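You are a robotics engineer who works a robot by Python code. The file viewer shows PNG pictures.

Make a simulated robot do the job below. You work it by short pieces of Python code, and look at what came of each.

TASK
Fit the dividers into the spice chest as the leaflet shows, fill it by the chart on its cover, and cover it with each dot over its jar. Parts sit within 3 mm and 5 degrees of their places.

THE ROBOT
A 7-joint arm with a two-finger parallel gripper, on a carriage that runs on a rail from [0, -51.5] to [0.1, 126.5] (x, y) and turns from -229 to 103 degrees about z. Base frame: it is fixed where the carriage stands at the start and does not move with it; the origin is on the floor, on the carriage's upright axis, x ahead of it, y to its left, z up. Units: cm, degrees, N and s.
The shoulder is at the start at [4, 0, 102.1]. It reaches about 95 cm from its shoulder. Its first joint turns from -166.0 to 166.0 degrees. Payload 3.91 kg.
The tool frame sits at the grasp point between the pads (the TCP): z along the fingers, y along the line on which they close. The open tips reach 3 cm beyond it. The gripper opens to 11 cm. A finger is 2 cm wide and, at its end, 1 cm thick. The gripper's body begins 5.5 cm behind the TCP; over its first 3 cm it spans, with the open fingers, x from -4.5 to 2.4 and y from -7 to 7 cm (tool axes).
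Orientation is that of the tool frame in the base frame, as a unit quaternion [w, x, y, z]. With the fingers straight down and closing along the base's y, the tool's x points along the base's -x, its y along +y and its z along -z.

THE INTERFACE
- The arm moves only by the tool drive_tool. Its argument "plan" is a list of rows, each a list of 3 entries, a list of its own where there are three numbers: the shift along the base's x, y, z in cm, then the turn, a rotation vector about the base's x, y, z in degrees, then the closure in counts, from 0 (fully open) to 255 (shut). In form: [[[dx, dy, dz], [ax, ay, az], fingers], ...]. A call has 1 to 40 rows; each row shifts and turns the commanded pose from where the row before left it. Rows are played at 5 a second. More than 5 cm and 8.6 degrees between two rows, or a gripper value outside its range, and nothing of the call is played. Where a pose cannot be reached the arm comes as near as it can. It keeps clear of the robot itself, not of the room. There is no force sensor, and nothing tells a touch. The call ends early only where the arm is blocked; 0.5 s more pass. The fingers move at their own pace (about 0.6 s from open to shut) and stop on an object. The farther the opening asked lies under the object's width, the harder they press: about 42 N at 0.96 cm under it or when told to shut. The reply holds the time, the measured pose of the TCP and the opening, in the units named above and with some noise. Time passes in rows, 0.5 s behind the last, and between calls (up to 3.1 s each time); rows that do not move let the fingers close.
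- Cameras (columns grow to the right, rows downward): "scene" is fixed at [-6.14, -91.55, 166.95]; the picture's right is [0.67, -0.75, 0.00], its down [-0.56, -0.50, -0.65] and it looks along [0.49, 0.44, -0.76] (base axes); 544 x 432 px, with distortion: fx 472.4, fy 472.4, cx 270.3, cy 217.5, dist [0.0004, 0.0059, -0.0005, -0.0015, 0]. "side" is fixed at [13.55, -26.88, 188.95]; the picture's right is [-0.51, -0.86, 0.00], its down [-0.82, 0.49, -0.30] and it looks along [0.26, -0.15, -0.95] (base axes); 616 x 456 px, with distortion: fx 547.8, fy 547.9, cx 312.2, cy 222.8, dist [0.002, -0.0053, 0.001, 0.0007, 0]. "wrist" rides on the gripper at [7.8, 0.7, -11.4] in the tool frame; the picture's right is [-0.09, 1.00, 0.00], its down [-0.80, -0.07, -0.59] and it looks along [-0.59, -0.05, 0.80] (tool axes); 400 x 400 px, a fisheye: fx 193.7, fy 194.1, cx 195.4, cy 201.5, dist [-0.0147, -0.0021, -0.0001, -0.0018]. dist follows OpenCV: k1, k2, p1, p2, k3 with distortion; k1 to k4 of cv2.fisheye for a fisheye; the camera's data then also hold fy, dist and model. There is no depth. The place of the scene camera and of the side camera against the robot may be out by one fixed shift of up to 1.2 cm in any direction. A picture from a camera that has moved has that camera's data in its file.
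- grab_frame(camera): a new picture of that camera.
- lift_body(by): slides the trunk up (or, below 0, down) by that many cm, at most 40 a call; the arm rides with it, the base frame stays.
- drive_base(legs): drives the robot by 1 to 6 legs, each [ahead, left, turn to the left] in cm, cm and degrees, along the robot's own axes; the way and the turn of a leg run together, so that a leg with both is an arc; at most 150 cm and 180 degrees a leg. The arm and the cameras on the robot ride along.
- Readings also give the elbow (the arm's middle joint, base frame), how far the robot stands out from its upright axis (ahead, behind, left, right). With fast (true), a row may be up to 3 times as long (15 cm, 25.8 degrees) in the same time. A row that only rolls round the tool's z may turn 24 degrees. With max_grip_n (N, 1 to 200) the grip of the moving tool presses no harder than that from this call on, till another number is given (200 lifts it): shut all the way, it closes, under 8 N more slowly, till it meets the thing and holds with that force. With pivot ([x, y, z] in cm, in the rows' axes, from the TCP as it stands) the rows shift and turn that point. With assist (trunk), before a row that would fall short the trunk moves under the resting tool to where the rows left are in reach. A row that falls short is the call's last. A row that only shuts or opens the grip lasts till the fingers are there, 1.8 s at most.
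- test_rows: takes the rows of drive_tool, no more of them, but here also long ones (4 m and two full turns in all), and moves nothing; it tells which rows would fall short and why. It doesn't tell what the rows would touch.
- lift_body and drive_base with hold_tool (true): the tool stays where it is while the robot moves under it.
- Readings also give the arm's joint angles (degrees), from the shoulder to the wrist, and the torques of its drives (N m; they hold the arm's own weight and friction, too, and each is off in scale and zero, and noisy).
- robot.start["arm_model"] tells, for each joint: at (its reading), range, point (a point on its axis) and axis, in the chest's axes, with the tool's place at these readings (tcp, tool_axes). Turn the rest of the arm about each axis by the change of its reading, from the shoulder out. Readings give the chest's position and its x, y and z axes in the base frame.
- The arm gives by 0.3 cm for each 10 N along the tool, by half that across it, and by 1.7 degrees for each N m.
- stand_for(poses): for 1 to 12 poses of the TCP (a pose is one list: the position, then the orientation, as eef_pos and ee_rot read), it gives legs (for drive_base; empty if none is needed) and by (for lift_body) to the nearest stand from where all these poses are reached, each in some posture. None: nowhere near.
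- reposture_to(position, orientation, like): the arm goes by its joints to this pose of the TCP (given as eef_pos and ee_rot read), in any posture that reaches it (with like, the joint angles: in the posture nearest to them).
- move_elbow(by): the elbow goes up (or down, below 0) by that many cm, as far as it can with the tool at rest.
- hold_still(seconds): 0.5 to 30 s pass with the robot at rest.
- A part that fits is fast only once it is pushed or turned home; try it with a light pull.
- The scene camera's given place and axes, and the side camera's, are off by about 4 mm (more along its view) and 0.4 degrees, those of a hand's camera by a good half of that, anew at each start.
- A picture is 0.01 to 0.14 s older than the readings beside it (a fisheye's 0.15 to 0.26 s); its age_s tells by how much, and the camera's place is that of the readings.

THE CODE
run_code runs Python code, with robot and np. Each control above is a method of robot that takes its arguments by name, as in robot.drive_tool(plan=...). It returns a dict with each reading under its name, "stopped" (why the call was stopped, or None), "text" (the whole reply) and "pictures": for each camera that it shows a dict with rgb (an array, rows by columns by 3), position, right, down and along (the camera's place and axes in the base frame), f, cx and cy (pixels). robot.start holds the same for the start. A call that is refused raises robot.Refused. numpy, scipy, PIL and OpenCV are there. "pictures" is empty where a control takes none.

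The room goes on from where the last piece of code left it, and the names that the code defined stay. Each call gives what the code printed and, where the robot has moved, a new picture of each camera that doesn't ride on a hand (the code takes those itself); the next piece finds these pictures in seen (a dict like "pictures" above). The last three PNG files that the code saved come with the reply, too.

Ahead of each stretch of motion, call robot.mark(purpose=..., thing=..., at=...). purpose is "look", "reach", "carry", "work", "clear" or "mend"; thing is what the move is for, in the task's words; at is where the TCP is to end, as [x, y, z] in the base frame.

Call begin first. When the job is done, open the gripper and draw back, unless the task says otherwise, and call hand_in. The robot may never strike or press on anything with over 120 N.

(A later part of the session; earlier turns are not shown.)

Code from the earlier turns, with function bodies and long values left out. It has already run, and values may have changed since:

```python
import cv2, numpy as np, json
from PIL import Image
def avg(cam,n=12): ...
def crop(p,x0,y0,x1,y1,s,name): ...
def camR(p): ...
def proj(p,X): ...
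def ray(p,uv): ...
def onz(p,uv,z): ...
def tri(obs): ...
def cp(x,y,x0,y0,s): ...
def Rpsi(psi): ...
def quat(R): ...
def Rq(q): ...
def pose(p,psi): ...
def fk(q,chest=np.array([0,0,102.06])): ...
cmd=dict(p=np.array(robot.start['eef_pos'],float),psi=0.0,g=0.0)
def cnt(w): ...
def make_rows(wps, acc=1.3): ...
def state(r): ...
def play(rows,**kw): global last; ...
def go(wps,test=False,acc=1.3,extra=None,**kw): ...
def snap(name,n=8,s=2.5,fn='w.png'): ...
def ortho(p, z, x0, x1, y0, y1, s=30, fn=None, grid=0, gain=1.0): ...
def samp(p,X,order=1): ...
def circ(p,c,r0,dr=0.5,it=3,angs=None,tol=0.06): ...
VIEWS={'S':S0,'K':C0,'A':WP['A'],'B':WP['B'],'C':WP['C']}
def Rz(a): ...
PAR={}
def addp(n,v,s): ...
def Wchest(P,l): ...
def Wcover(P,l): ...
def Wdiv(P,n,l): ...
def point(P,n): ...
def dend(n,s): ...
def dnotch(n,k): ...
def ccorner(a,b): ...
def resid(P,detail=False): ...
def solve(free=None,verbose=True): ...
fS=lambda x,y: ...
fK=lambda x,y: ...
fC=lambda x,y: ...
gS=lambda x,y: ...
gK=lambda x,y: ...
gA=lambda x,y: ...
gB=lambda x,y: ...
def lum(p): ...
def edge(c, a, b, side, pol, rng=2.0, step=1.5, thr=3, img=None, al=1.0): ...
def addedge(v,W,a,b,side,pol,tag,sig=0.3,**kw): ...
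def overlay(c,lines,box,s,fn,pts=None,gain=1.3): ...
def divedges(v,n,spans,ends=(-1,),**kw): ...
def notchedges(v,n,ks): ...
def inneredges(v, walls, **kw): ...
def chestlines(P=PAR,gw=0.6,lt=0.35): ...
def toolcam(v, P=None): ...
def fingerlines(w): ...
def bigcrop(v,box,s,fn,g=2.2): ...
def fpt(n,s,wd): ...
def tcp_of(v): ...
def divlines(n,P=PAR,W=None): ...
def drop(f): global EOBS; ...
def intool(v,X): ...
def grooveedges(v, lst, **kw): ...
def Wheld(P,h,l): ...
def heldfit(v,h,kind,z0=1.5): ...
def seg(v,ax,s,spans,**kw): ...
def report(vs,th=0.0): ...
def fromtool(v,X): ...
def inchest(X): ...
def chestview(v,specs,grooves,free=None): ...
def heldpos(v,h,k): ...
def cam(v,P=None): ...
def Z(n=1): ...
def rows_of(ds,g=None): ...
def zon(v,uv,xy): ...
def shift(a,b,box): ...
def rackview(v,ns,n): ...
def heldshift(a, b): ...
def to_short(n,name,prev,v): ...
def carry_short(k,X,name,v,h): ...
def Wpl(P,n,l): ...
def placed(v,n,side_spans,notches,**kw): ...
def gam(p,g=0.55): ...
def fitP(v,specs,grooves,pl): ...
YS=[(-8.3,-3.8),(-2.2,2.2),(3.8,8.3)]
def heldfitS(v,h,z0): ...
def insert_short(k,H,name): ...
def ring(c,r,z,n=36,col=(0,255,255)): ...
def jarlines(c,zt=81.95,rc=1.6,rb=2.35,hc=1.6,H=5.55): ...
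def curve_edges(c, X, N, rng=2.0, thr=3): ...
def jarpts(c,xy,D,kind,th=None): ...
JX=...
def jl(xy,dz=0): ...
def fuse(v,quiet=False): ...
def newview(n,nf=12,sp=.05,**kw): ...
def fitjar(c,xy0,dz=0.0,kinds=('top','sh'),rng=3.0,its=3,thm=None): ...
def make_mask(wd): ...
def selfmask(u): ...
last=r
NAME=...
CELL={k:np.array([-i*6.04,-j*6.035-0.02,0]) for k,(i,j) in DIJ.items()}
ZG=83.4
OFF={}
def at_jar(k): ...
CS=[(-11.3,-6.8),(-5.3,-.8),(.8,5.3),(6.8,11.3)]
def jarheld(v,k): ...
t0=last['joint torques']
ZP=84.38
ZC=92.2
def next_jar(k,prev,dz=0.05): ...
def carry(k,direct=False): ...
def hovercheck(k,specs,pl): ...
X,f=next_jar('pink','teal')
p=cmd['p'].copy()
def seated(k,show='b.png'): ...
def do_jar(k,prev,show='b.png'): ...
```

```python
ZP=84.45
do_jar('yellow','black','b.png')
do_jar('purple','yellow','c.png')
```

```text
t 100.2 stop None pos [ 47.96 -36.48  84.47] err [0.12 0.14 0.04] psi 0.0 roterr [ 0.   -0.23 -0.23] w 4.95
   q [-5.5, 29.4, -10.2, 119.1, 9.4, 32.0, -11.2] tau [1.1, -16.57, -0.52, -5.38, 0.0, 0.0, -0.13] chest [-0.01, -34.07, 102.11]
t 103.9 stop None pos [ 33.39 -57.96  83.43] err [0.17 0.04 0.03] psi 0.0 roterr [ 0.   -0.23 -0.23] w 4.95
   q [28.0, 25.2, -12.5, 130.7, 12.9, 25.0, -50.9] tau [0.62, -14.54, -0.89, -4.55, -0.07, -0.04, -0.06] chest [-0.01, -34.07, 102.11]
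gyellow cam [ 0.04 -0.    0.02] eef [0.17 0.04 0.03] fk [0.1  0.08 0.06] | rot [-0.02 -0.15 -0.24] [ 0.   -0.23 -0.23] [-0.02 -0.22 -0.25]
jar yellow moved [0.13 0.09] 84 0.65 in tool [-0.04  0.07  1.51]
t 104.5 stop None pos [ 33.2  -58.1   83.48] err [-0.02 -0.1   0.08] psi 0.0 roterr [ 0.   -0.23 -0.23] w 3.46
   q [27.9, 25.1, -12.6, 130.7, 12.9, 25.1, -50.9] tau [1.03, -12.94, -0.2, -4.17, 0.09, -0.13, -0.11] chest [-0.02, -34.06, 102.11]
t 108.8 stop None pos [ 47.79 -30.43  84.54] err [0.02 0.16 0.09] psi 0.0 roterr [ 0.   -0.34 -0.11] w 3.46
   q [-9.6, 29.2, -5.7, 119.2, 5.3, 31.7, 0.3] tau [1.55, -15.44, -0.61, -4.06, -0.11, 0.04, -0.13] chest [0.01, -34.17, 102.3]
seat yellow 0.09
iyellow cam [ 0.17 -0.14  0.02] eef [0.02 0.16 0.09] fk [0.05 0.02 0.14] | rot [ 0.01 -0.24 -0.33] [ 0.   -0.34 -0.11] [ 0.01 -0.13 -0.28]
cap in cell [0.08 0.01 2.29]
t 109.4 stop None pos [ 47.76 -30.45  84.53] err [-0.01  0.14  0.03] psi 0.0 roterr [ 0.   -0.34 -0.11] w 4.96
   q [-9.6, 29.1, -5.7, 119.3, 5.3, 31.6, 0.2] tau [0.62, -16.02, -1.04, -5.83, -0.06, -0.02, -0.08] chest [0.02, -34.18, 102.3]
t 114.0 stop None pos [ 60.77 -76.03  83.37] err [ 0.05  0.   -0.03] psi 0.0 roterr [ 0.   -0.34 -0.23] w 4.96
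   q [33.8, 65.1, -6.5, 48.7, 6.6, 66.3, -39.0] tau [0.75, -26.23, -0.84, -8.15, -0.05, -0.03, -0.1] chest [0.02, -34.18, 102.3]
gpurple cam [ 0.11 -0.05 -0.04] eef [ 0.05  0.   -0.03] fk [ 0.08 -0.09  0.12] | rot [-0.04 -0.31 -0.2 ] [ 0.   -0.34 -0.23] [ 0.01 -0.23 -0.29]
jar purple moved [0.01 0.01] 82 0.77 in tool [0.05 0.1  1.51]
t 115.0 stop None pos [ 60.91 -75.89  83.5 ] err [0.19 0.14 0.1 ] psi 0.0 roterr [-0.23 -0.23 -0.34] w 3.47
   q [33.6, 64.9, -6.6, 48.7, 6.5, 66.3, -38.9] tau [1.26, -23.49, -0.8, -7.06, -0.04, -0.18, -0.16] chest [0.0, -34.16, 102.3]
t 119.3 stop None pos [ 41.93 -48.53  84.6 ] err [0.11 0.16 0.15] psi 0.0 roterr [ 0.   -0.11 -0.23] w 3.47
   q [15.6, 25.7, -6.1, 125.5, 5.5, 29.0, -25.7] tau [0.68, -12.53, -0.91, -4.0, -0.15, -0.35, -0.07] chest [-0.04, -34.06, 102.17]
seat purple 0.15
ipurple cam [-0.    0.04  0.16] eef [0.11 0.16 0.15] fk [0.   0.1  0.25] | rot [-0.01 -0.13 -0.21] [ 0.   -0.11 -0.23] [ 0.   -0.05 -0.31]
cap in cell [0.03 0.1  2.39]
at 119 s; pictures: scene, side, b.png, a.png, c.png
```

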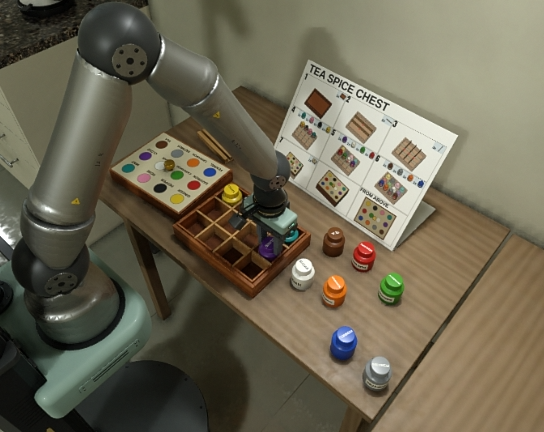

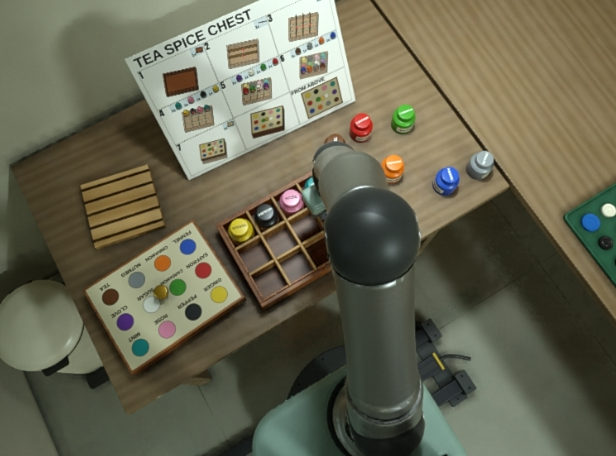

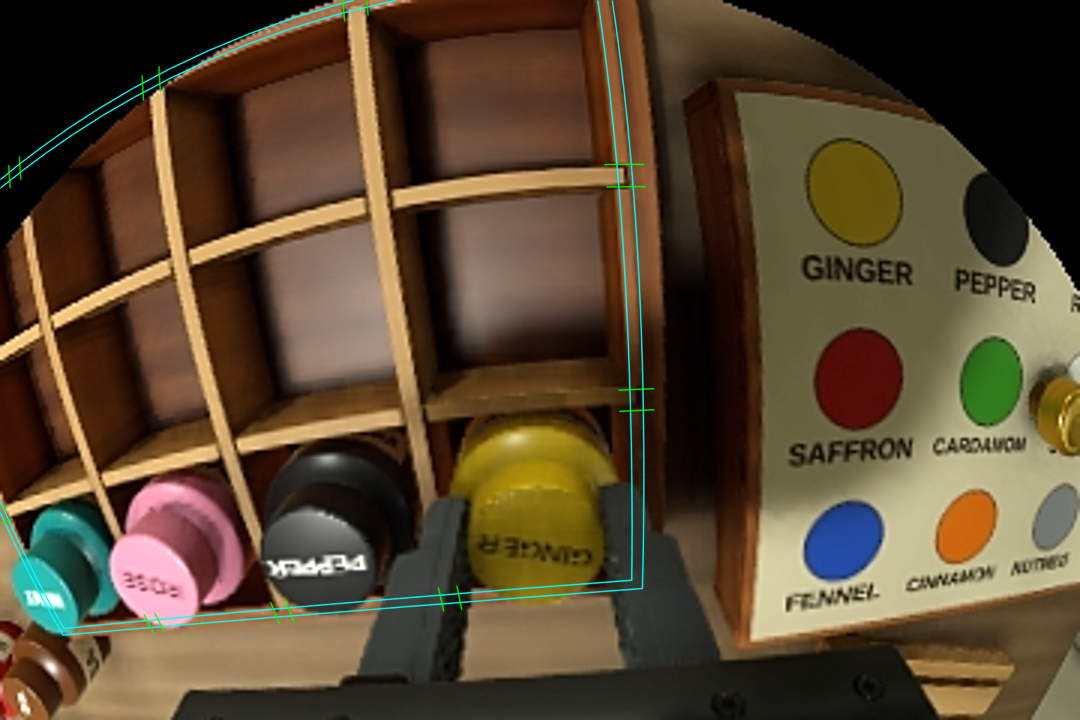

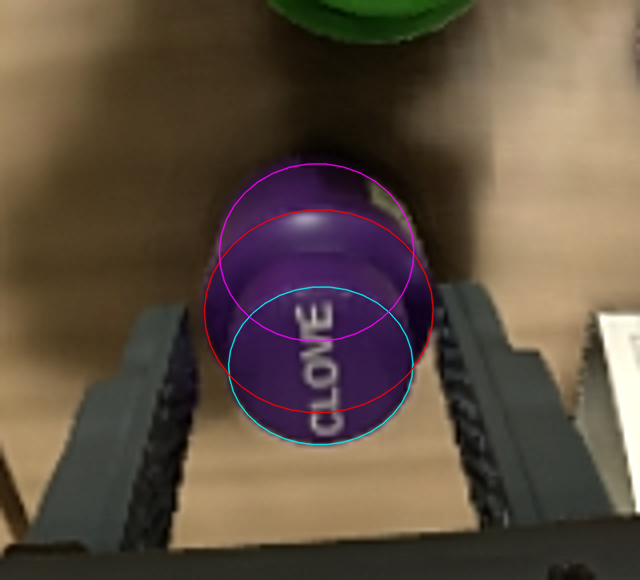

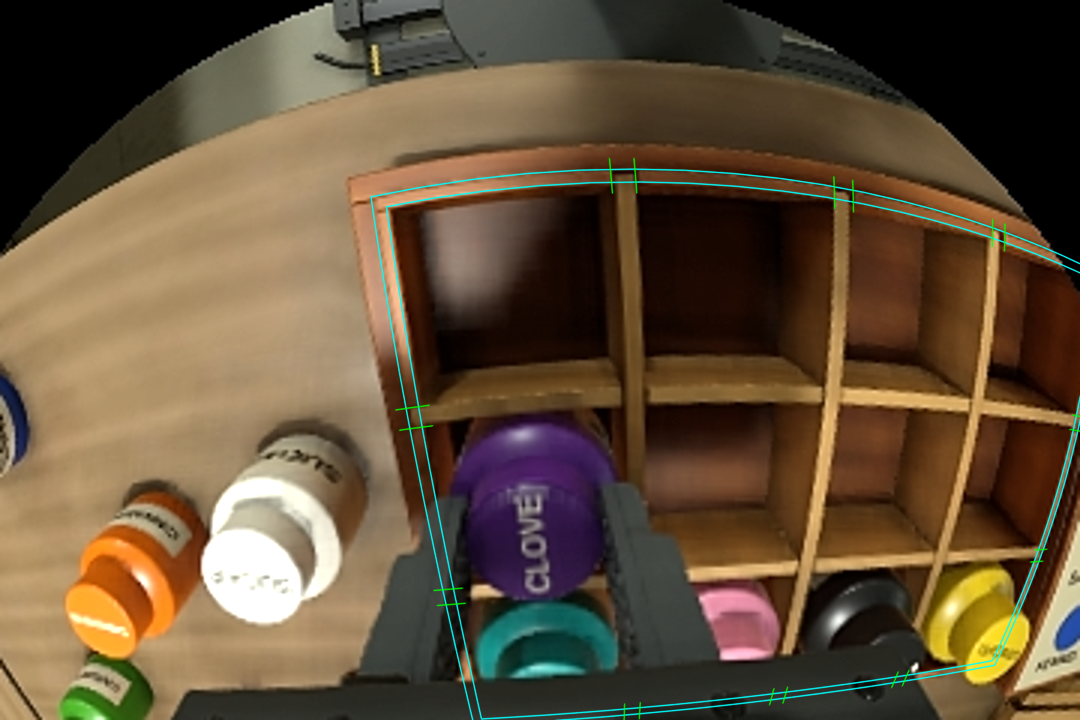

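```python
do_jar('white','purple','b.png')
do_jar('green','white','c.png')
```

```text
t 119.9 stop None pos [ 41.78 -48.63  84.51] err [-0.04  0.06  0.01] psi 0.0 roterr [-0.11 -0.11 -0.23] w 4.97
   q [15.5, 25.8, -6.1, 125.6, 5.5, 28.7, -25.7] tau [1.15, -15.2, -0.38, -4.71, -0.01, 0.02, -0.13] chest [-0.03, -34.07, 102.15]
t 122.8 stop None pos [ 42.67 -57.68  83.39] err [ 0.04  0.06 -0.01] psi 0.0 roterr [ 0.   -0.11 -0.23] w 4.97
   q [25.9, 31.7, -6.5, 116.7, 6.5, 31.8, -36.8] tau [0.49, -17.42, -0.67, -5.23, -0.04, -0.06, -0.08] chest [-0.02, -34.08, 102.16]
gwhite cam [ 0.02 -0.03  0.  ] eef [ 0.04  0.06 -0.01] fk [0.03 0.05 0.1 ] | rot [-0.01 -0.08 -0.28] [ 0.   -0.11 -0.23] [-0.06 -0.11 -0.26]
jar white moved [0.08 0.03] 88 0.68 in tool [-0.07  0.03  1.52]
t 123.8 stop None pos [ 42.75 -57.64  83.42] err [0.12 0.1  0.02] psi 0.0 roterr [ 0.   -0.11 -0.23] w 3.45
   q [25.9, 31.6, -6.5, 116.6, 6.5, 32.0, -36.8] tau [0.91, -15.43, -0.33, -4.79, -0.06, 0.08, -0.17] chest [-0.03, -34.07, 102.16]
t 127.4 stop None pos [ 41.78 -42.67  84.4 ] err [ 0.08 -0.01 -0.05] psi 0.0 roterr [ 0.   -0.11 -0.23] w 3.45
   q [9.5, 24.0, -3.5, 128.9, 3.1, 27.0, -15.4] tau [0.81, -13.31, -0.07, -4.29, 0.05, -0.06, -0.14] chest [-0.03, -34.07, 102.16]
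seat white -0.05
iwhite cam [ 0.15 -0.05  0.11] eef [ 0.08 -0.01 -0.05] fk [0.06 0.07 0.15] | rot [-0.1  -0.26 -0.2 ] [ 0.   -0.11 -0.23] [-0.05 -0.17 -0.15]
cap in cell [0.1  0.02 2.27]
t 128.0 stop None pos [ 41.77 -42.67  84.4 ] err [ 0.07 -0.01 -0.1 ] psi 0.0 roterr [ 0.   -0.11 -0.23] w 4.96
   q [9.6, 23.9, -3.5, 129.0, 3.2, 27.0, -15.4] tau [0.33, -14.16, -0.54, -4.75, -0.1, 0.03, -0.06] chest [-0.02, -34.07, 102.16]
t 131.9 stop None pos [ 52.61 -74.39  83.49] err [0.08 0.02 0.09] psi 0.0 roterr [ 0.   -0.11 -0.23] w 4.96
   q [36.6, 51.8, -4.9, 75.5, 4.9, 52.8, -42.5] tau [0.95, -23.97, -0.64, -7.23, -0.08, -0.05, -0.07] chest [-0.02, -34.08, 102.16]
ggreen cam [ 0.11 -0.06 -0.03] eef [0.08 0.02 0.09] fk [0.12 0.07 0.14] | rot [ 0.02 -0.16 -0.36] [ 0.   -0.11 -0.23] [-0.02 -0.11 -0.19]
jar green moved [0.  0.1] 80 0.72 in tool [0.09 0.11 1.56]
t 132.7 stop None pos [ 52.61 -74.4   83.54] err [0.08 0.01 0.14] psi 0.0 roterr [ 0.11 -0.23 -0.23] w 3.47
   q [36.7, 51.8, -4.8, 75.5, 5.0, 52.9, -42.5] tau [1.02, -21.64, -0.13, -6.83, 0.04, -0.04, -0.16] chest [-0.03, -34.07, 102.16]
t 137.2 stop None pos [ 42.05 -36.65  84.53] err [ 0.19 -0.03  0.08] psi 0.0 roterr [ 0.11 -0.11 -0.23] w 3.47
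   q [2.5, 23.4, -1.4, 130.1, 1.6, 26.5, -5.1] tau [1.12, -13.47, -0.12, -4.88, -0.01, -0.22, -0.1] chest [-0.03, -34.08, 102.17]
seat green 0.08
igreen cam [-0.01 -0.05 -0.07] eef [ 0.19 -0.03  0.08] fk [0.04 0.05 0.12] | rot [ 0.05 -0.06 -0.13] [ 0.11 -0.11 -0.23] [ 0.16 -0.03 -0.21]
cap in cell [0.07 0.01 2.21]
at 137 s; pictures: scene, side, b.png, a.png, c.png
```

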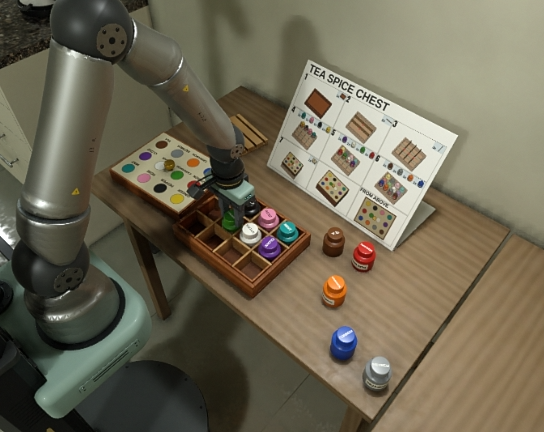

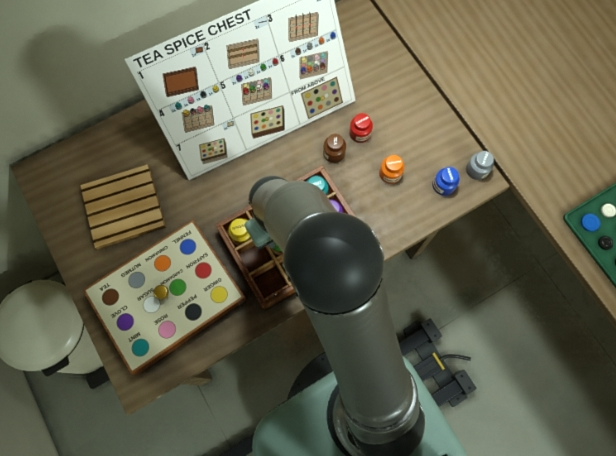

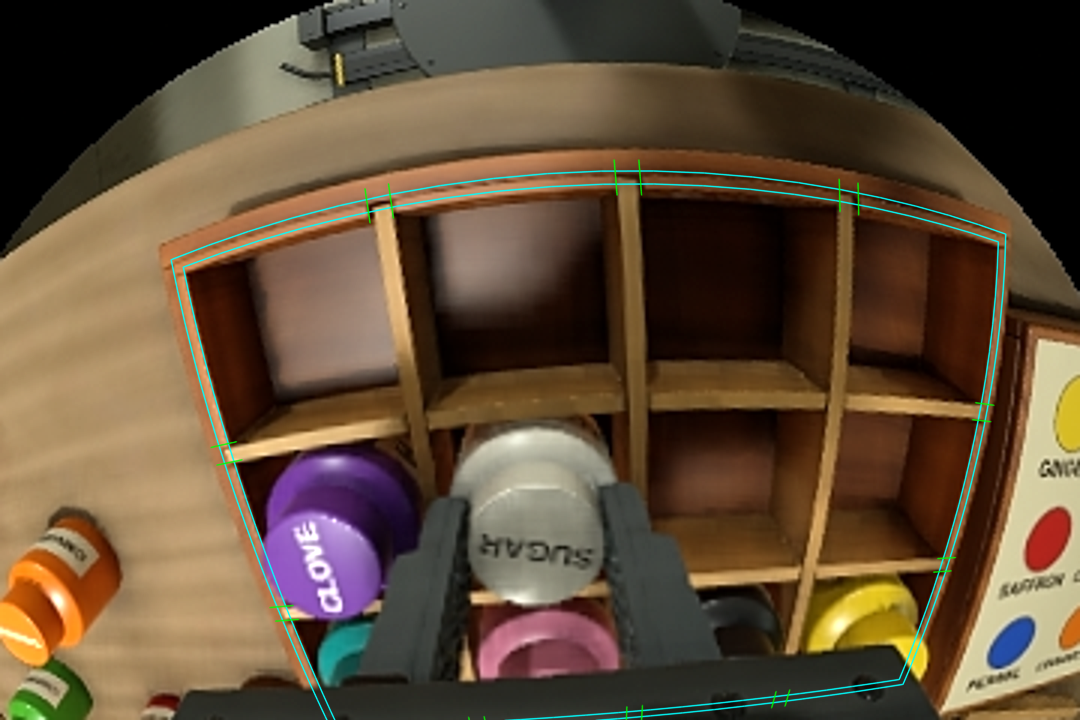

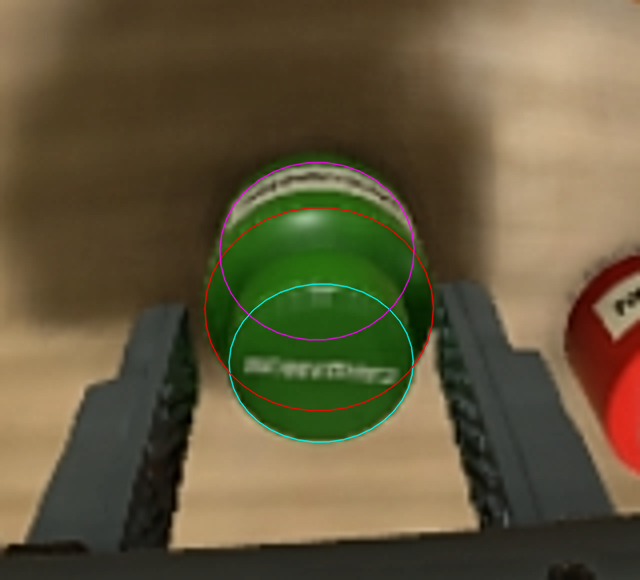

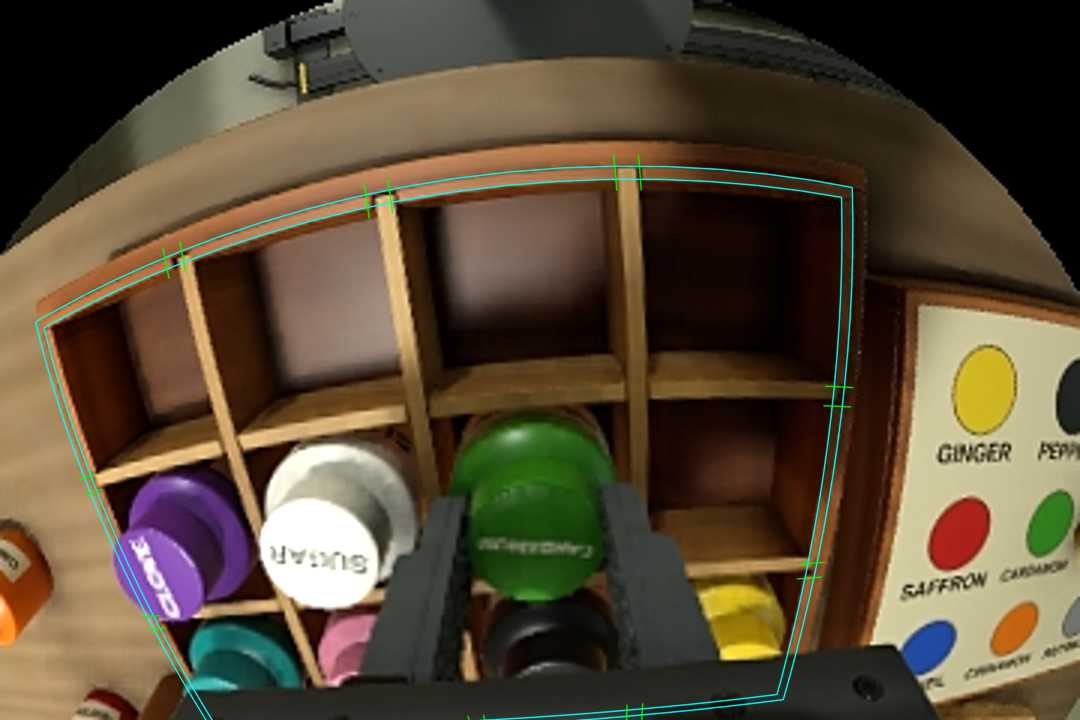

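```python
def go(wps,test=False,acc=1.3,extra=None,**kw):
    wps=[dict(w,v=float(w.get('v',4.4))) for w in wps]
    rows,S=make_rows(wps,acc)
    if extra: rows=rows+extra
    t=robot.test_rows(plan=rows)['text']
    if test: print(len(rows),t); return S
    assert 'every row is in reach' in t,t
    return play(rows,**kw)
do_jar('red','green','b.png')
do_jar('brown','red','c.png')
```

```text
t 137.8 stop None pos [ 42.05 -36.65  84.49] err [ 0.19 -0.03 -0.01] psi 0.0 roterr [ 0.11 -0.11 -0.23] w 4.96
   q [2.6, 23.4, -1.4, 130.1, 1.6, 26.4, -5.2] tau [0.24, -14.56, -0.69, -4.6, -0.13, -0.04, -0.07] chest [-0.03, -34.07, 102.16]
t 141.7 stop None pos [ 55.87 -65.21  83.46] err [ 0.26 -0.07  0.06] psi 0.0 roterr [ 0.11 -0.11 -0.23] w 4.96
   q [28.7, 48.0, -3.3, 83.2, 3.5, 48.8, -33.1] tau [0.8, -22.67, -0.53, -7.18, -0.08, -0.03, -0.07] chest [-0.02, -34.08, 102.16]
gred cam [ 0.08  0.07 -0.02] eef [ 0.26 -0.07  0.06] fk [0.2  0.07 0.11] | rot [ 0.05 -0.07 -0.13] [ 0.11 -0.11 -0.23] [ 0.1  -0.18 -0.21]
jar red moved [0.09 0.11] 78 0.76 in tool [0.07 0.11 1.54]
t 142.3 stop None pos [ 55.82 -65.04  83.5 ] err [0.21 0.1  0.1 ] psi 0.0 roterr [ 0.11 -0.11 -0.23] w 3.45
   q [28.7, 47.9, -3.3, 83.2, 3.4, 48.9, -33.1] tau [0.38, -21.12, -0.48, -6.64, -0.05, -0.23, -0.11] chest [-0.03, -34.07, 102.17]
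t 146.8 stop None pos [ 41.95 -30.54  84.44] err [ 0.1   0.05 -0.01] psi 0.0 roterr [ 0.11 -0.11 -0.23] w 3.46
   q [-3.9, 23.5, 1.7, 129.9, -1.3, 26.5, 6.7] tau [0.45, -14.07, 0.06, -4.63, -0.1, -0.08, -0.07] chest [-0.02, -34.07, 102.17]
seat red -0.01
ired cam [-0.02 -0.02  0.04] eef [ 0.1   0.05 -0.01] fk [0.12 0.08 0.12] | rot [-0.02 -0.12 -0.26] [ 0.11 -0.11 -0.23] [ 0.11 -0.1  -0.17]
cap in cell [0.09 0.05 2.23]
t 147.4 stop None pos [ 41.86 -30.63  84.52] err [ 0.01 -0.04  0.02] psi 0.0 roterr [ 0.11 -0.11 -0.23] w 4.96
   q [-3.8, 23.4, 1.7, 130.1, -1.3, 26.4, 6.6] tau [0.78, -14.06, 0.18, -5.04, 0.0, 0.03, -0.12] chest [-0.02, -34.07, 102.16]
t 151.3 stop None pos [ 54.52 -57.5   83.4 ] err [ 0.09 -0.01  0.  ] psi 0.0 roterr [ 0.11 -0.11 -0.23] w 4.96
   q [24.1, 42.3, -1.0, 94.9, 1.2, 42.7, -25.6] tau [0.62, -21.01, -0.35, -6.36, -0.06, 0.0, -0.09] chest [-0.02, -34.08, 102.16]
gbrown cam [-0.   -0.04 -0.06] eef [ 0.09 -0.01  0.  ] fk [0.04 0.02 0.03] | rot [ 0.11 -0.08 -0.16] [ 0.11 -0.11 -0.23] [ 0.08 -0.16 -0.22]
jar brown moved [0.03 0.09] 79 0.71 in tool [-0.    0.12  1.47]
t 152.3 stop None pos [ 54.59 -57.44  83.56] err [0.16 0.05 0.16] psi 0.0 roterr [ 0.   -0.23 -0.23] w 3.47
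   q [24.1, 42.1, -1.0, 95.0, 1.2, 42.7, -25.6] tau [0.78, -19.28, -0.25, -6.07, -0.07, -0.11, -0.07] chest [-0.04, -34.07, 102.16]
t 156.0 stop None pos [ 35.8  -48.75  84.51] err [ 0.08 -0.06  0.06] psi 0.0 roterr [ 0.   -0.23 -0.23] w 3.47
   q [23.6, 20.7, -1.2, 135.4, 1.3, 23.8, -25.7] tau [1.45, -11.51, 0.25, -3.93, 0.03, -0.33, -0.11] chest [-0.03, -34.07, 102.17]
seat brown 0.06
ibrown cam [ 0.09 -0.12  0.  ] eef [ 0.08 -0.06  0.06] fk [ 0.08 -0.04  0.11] | rot [ 0.06 -0.17 -0.19] [ 0.   -0.23 -0.23] [ 0.04 -0.14 -0.31]
cap in cell [ 0.09 -0.06  2.3 ]
at 156 s; pictures: scene, side, b.png, a.png, c.png
```

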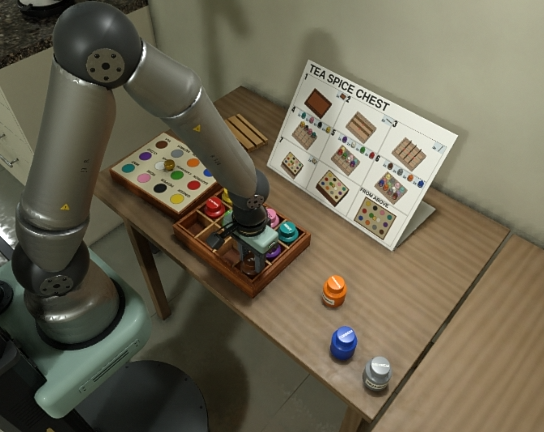

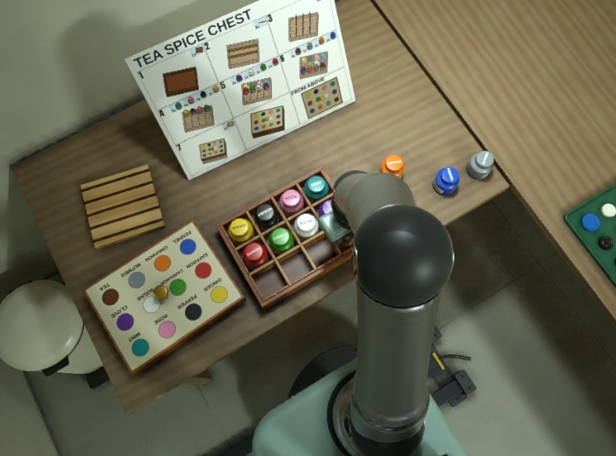

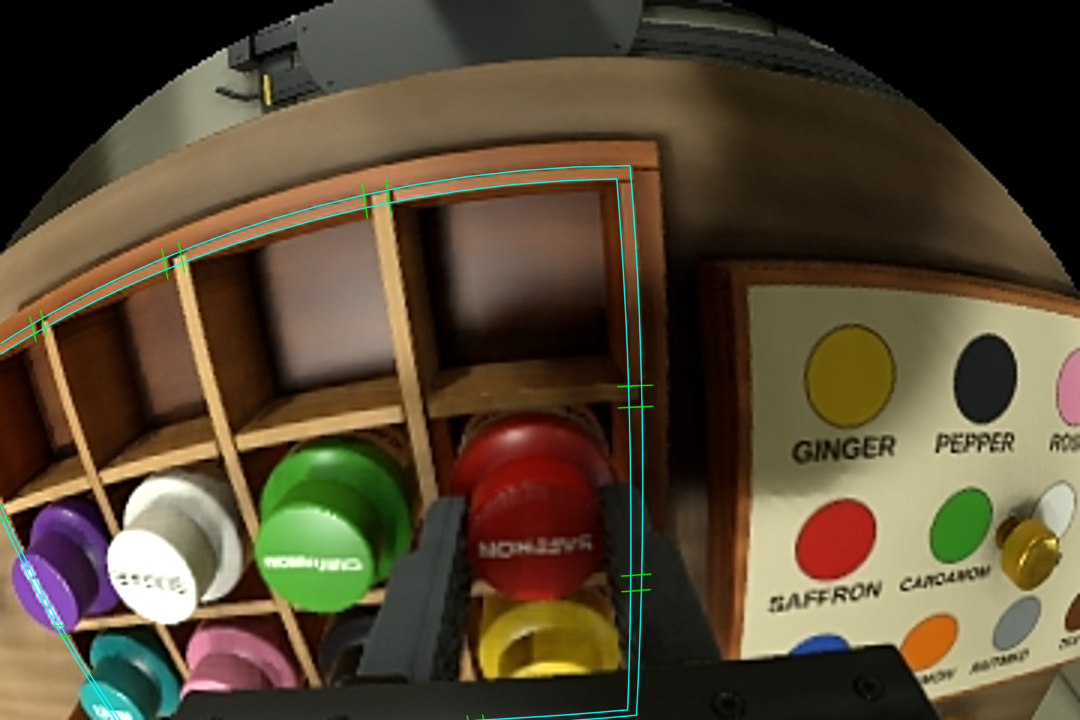

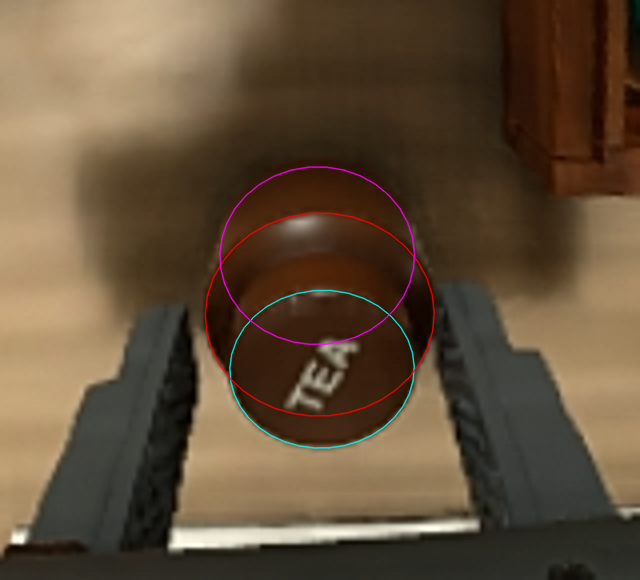

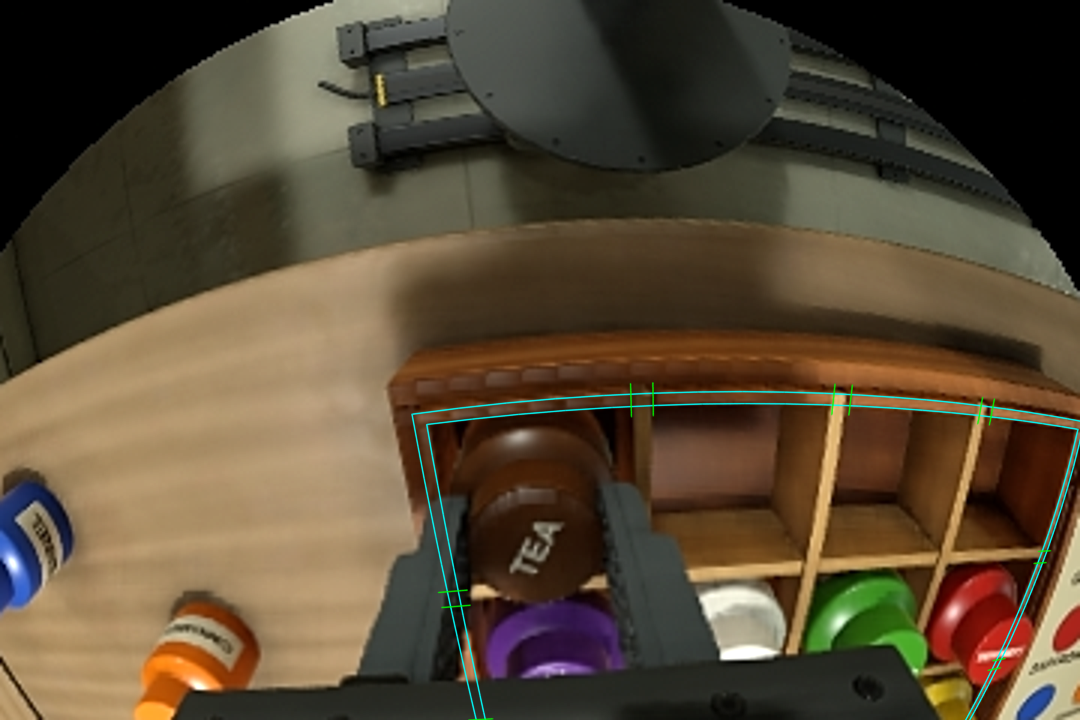

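```python
do_jar('grey','brown','b.png')
do_jar('orange','grey','c.png')
```

```text
t 156.6 stop None pos [ 35.76 -48.66  84.57] err [0.04 0.03 0.07] psi 0.0 roterr [ 0.   -0.23 -0.23] w 4.94
   q [23.6, 20.6, -1.1, 135.6, 1.3, 23.6, -25.8] tau [0.26, -12.99, 0.29, -4.03, -0.08, 0.01, -0.09] chest [-0.04, -34.07, 102.16]
t 160.6 stop None pos [ 34.79 -82.7   83.37] err [ 0.08 -0.03 -0.03] psi 0.0 roterr [ 0.   -0.23 -0.23] w 4.94
   q [54.6, 44.6, -4.3, 90.3, 4.5, 45.2, -60.7] tau [0.79, -21.71, -0.43, -6.55, -0.08, 0.0, -0.09] chest [-0.02, -34.08, 102.16]
ggrey cam [ 0.12 -0.2  -0.09] eef [ 0.08 -0.03 -0.03] fk [ 0.12 -0.02  0.06] | rot [-0.06 -0.24 -0.17] [ 0.   -0.23 -0.23] [ 0.04 -0.18 -0.23]
jar grey moved [-0.02  0.13] 83 0.75 in tool [0.11 0.23 1.47]
t 161.4 stop None pos [ 34.88 -82.66  83.58] err [0.17 0.01 0.18] psi 0.0 roterr [ 0.11 -0.23 -0.23] w 3.44
   q [54.6, 44.5, -4.3, 90.2, 4.5, 45.4, -60.7] tau [0.4, -19.7, -1.04, -6.43, -0.16, 0.02, -0.08] chest [-0.03, -34.07, 102.17]
t 166.1 stop None pos [ 35.96 -42.57  84.53] err [0.12 0.08 0.08] psi 0.0 roterr [ 0.11 -0.23 -0.23] w 3.44
   q [17.8, 18.8, 3.1, 138.9, -2.3, 22.1, -12.6] tau [1.26, -10.63, 0.1, -3.64, -0.05, -0.17, -0.15] chest [-0.03, -34.07, 102.17]
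seat grey 0.08
igrey cam [-0.05  0.04  0.  ] eef [0.12 0.08 0.08] fk [0.08 0.04 0.17] | rot [ 0.03 -0.1  -0.15] [ 0.11 -0.23 -0.23] [ 0.06 -0.27 -0.23]
cap in cell [0.06 0.05 2.34]
t 166.7 stop None pos [ 36.04 -42.76  84.54] err [ 0.2  -0.11  0.04] psi 0.0 roterr [ 0.11 -0.23 -0.23] w 4.95
   q [18.0, 18.9, 3.2, 138.8, -2.2, 22.2, -12.8] tau [0.84, -12.59, 0.19, -4.3, -0.09, 0.01, -0.1] chest [-0.03, -34.08, 102.16]
t 170.2 stop None pos [ 43.75 -65.57  83.44] err [-0.03  0.04  0.04] psi 0.0 roterr [ 0.11 -0.23 -0.23] w 4.95
   q [38.3, 37.1, 0.0, 105.5, 0.4, 37.4, -38.5] tau [0.9, -19.51, -0.14, -6.33, -0.06, -0.05, -0.07] chest [-0.02, -34.08, 102.16]
gorange cam [ 0.03 -0.14 -0.04] eef [-0.03  0.04  0.04] fk [0.07 0.04 0.04] | rot [ 0.12 -0.12 -0.17] [ 0.11 -0.23 -0.23] [ 0.19 -0.15 -0.21]
jar orange moved [-0.02  0.15] 84 0.69 in tool [0.04 0.18 1.49]
t 170.8 stop None pos [ 43.85 -65.59  83.46] err [0.07 0.02 0.06] psi 0.0 roterr [ 0.23 -0.11 -0.23] w 3.46
   q [38.4, 37.0, 0.1, 105.4, 0.4, 37.6, -38.6] tau [0.87, -17.6, 0.41, -5.7, -0.03, -0.14, -0.11] chest [-0.03, -34.07, 102.17]
t 174.9 stop None pos [ 35.87 -36.59  84.62] err [0.11 0.03 0.17] psi 0.0 roterr [ 0.23 -0.11 -0.23] w 3.46
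   q [10.6, 18.0, 6.6, 140.7, -5.0, 21.3, 0.4] tau [1.41, -11.24, 0.79, -3.79, 0.09, -0.17, -0.12] chest [-0.03, -34.08, 102.17]
seat orange 0.17
iorange cam [ 0.12  0.   -0.12] eef [0.11 0.03 0.17] fk [0.1  0.05 0.14] | rot [ 0.14 -0.17 -0.18] [ 0.23 -0.11 -0.23] [ 0.21 -0.2  -0.16]
cap in cell [0.11 0.04 2.3 ]
at 175 s; pictures: scene, side, b.png, a.png, c.png
```

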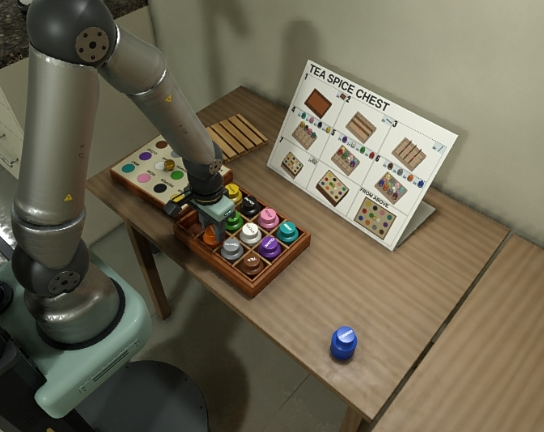

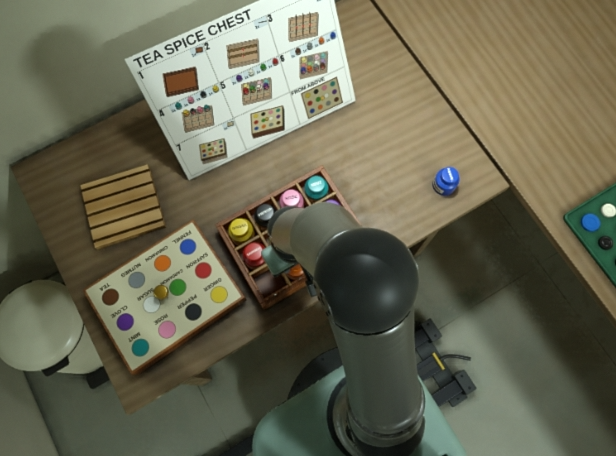

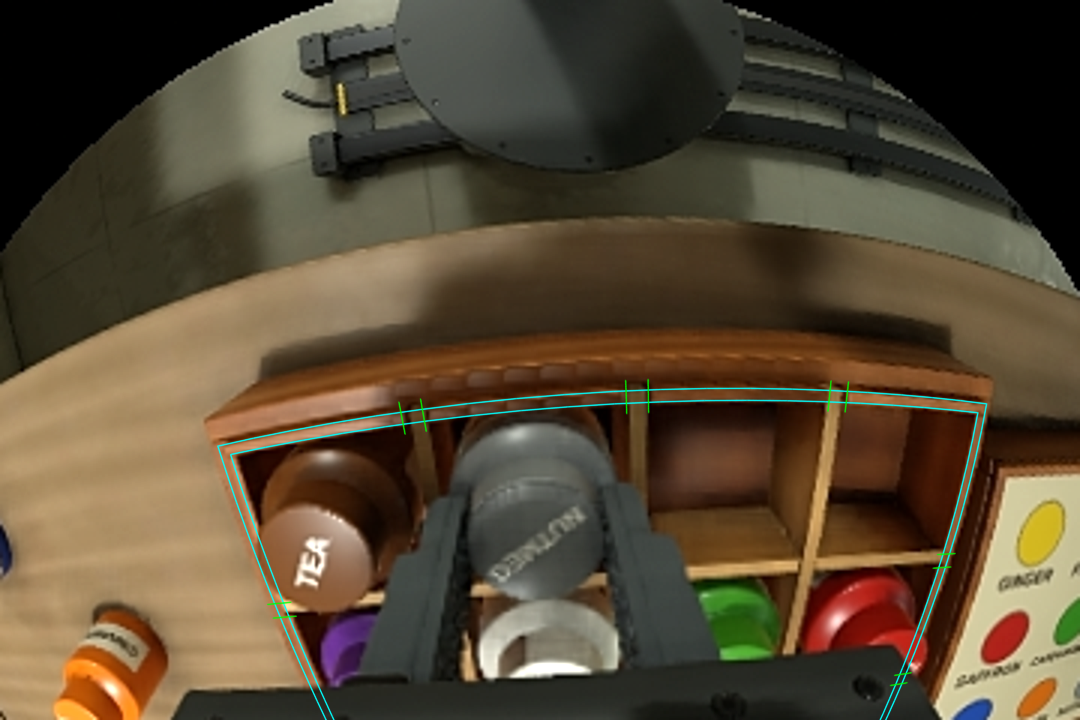

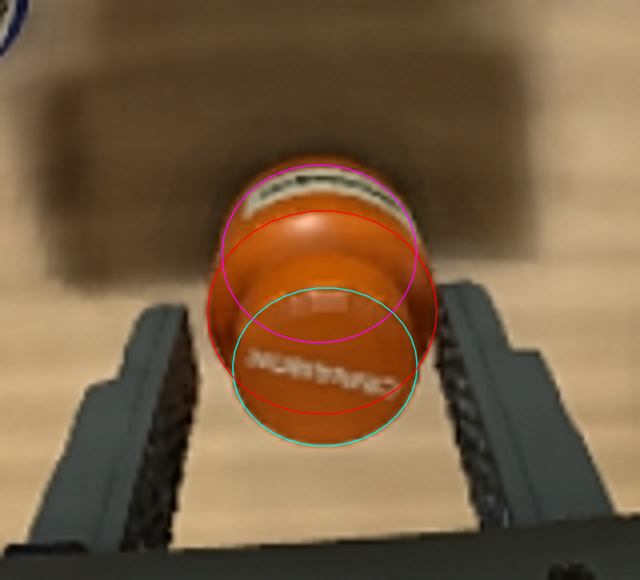

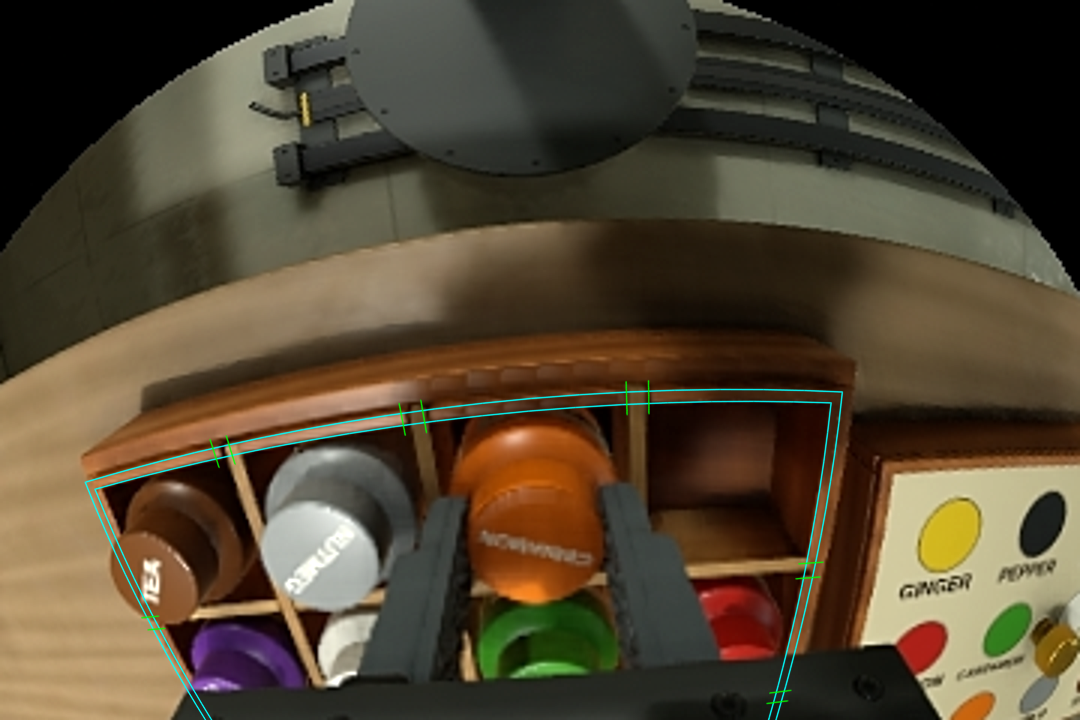

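```python
do_jar('blue','orange','b.png')
ims=[]
for v,box in [('ired',(335,155,395,215)),('C',(355,105,400,160)),('B',(260,175,315,225)),('iorange',(345,190,399,240))]:
    ims.append(np.array(Image.fromarray(gam(VIEWS[v],.75)['rgb']).crop(box).resize((480,480),Image.BICUBIC)))
for v,box in [('K',(155,150,185,180)),('S',(146,277,176,307))]:
    ims.append(np.array(Image.fromarray(gam(VIEWS[v],.75)['rgb']).crop(box).resize((480,480),Image.BICUBIC)))
Image.fromarray(np.vstack([np.hstack(ims[:3]),np.hstack(ims[3:])])).save('c.png')
```

```text
t 175.5 stop None pos [ 35.87 -36.59  84.61] err [0.11 0.03 0.11] psi 0.0 roterr [ 0.23 -0.11 -0.23] w 4.97
   q [10.7, 18.0, 6.6, 140.7, -5.0, 21.3, 0.4] tau [0.51, -12.03, 0.11, -4.38, -0.14, -0.06, -0.09] chest [-0.02, -34.07, 102.16]
t 179.6 stop None pos [ 35.64 -74.32  83.37] err [ 0.16 -0.15 -0.03] psi 0.0 roterr [ 0.23 -0.11 -0.23] w 4.97
   q [52.7, 37.4, 1.1, 105.0, -0.6, 37.6, -51.2] tau [0.56, -19.38, 0.16, -6.17, -0.05, -0.04, -0.06] chest [-0.02, -34.08, 102.18]
gblue cam [ 0.05 -0.04 -0.08] eef [ 0.16 -0.15 -0.03] fk [ 0.06 -0.04  0.01] | rot [ 0.2  -0.26 -0.25] [ 0.23 -0.11 -0.23] [ 0.18 -0.24 -0.25]
jar blue moved [0.08 0.12] 89 0.58 in tool [-0.01  0.21  1.45]
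t 180.2 stop None pos [ 35.67 -74.2   83.5 ] err [ 0.19 -0.03  0.1 ] psi 0.0 roterr [ 0.34 -0.23 -0.11] w 3.46
   q [52.8, 37.2, 1.2, 104.9, -0.5, 38.1, -51.3] tau [0.98, -15.88, 0.45, -5.07, -0.02, -0.16, -0.15] chest [-0.04, -34.06, 102.19]
t 184.9 stop None pos [ 35.86 -30.55  84.58] err [0.14 0.03 0.13] psi 0.0 roterr [ 0.34 -0.11 -0.23] w 3.45
   q [8.1, 18.5, 15.5, 140.6, -12.4, 21.8, 18.3] tau [0.21, -10.37, 1.13, -2.95, 0.0, -0.21, -0.11] chest [0.03, -34.19, 102.15]
seat blue 0.13
iblue cam [ 0.06 -0.04  0.2 ] eef [0.14 0.03 0.13] fk [ 0.17 -0.09  0.15] | rot [ 0.25 -0.23 -0.12] [ 0.34 -0.11 -0.23] [ 0.32 -0.15 -0.24]
cap in cell [ 0.14 -0.04  2.41]
at 185 s; pictures: scene, side, a.png, b.png, c.png
```

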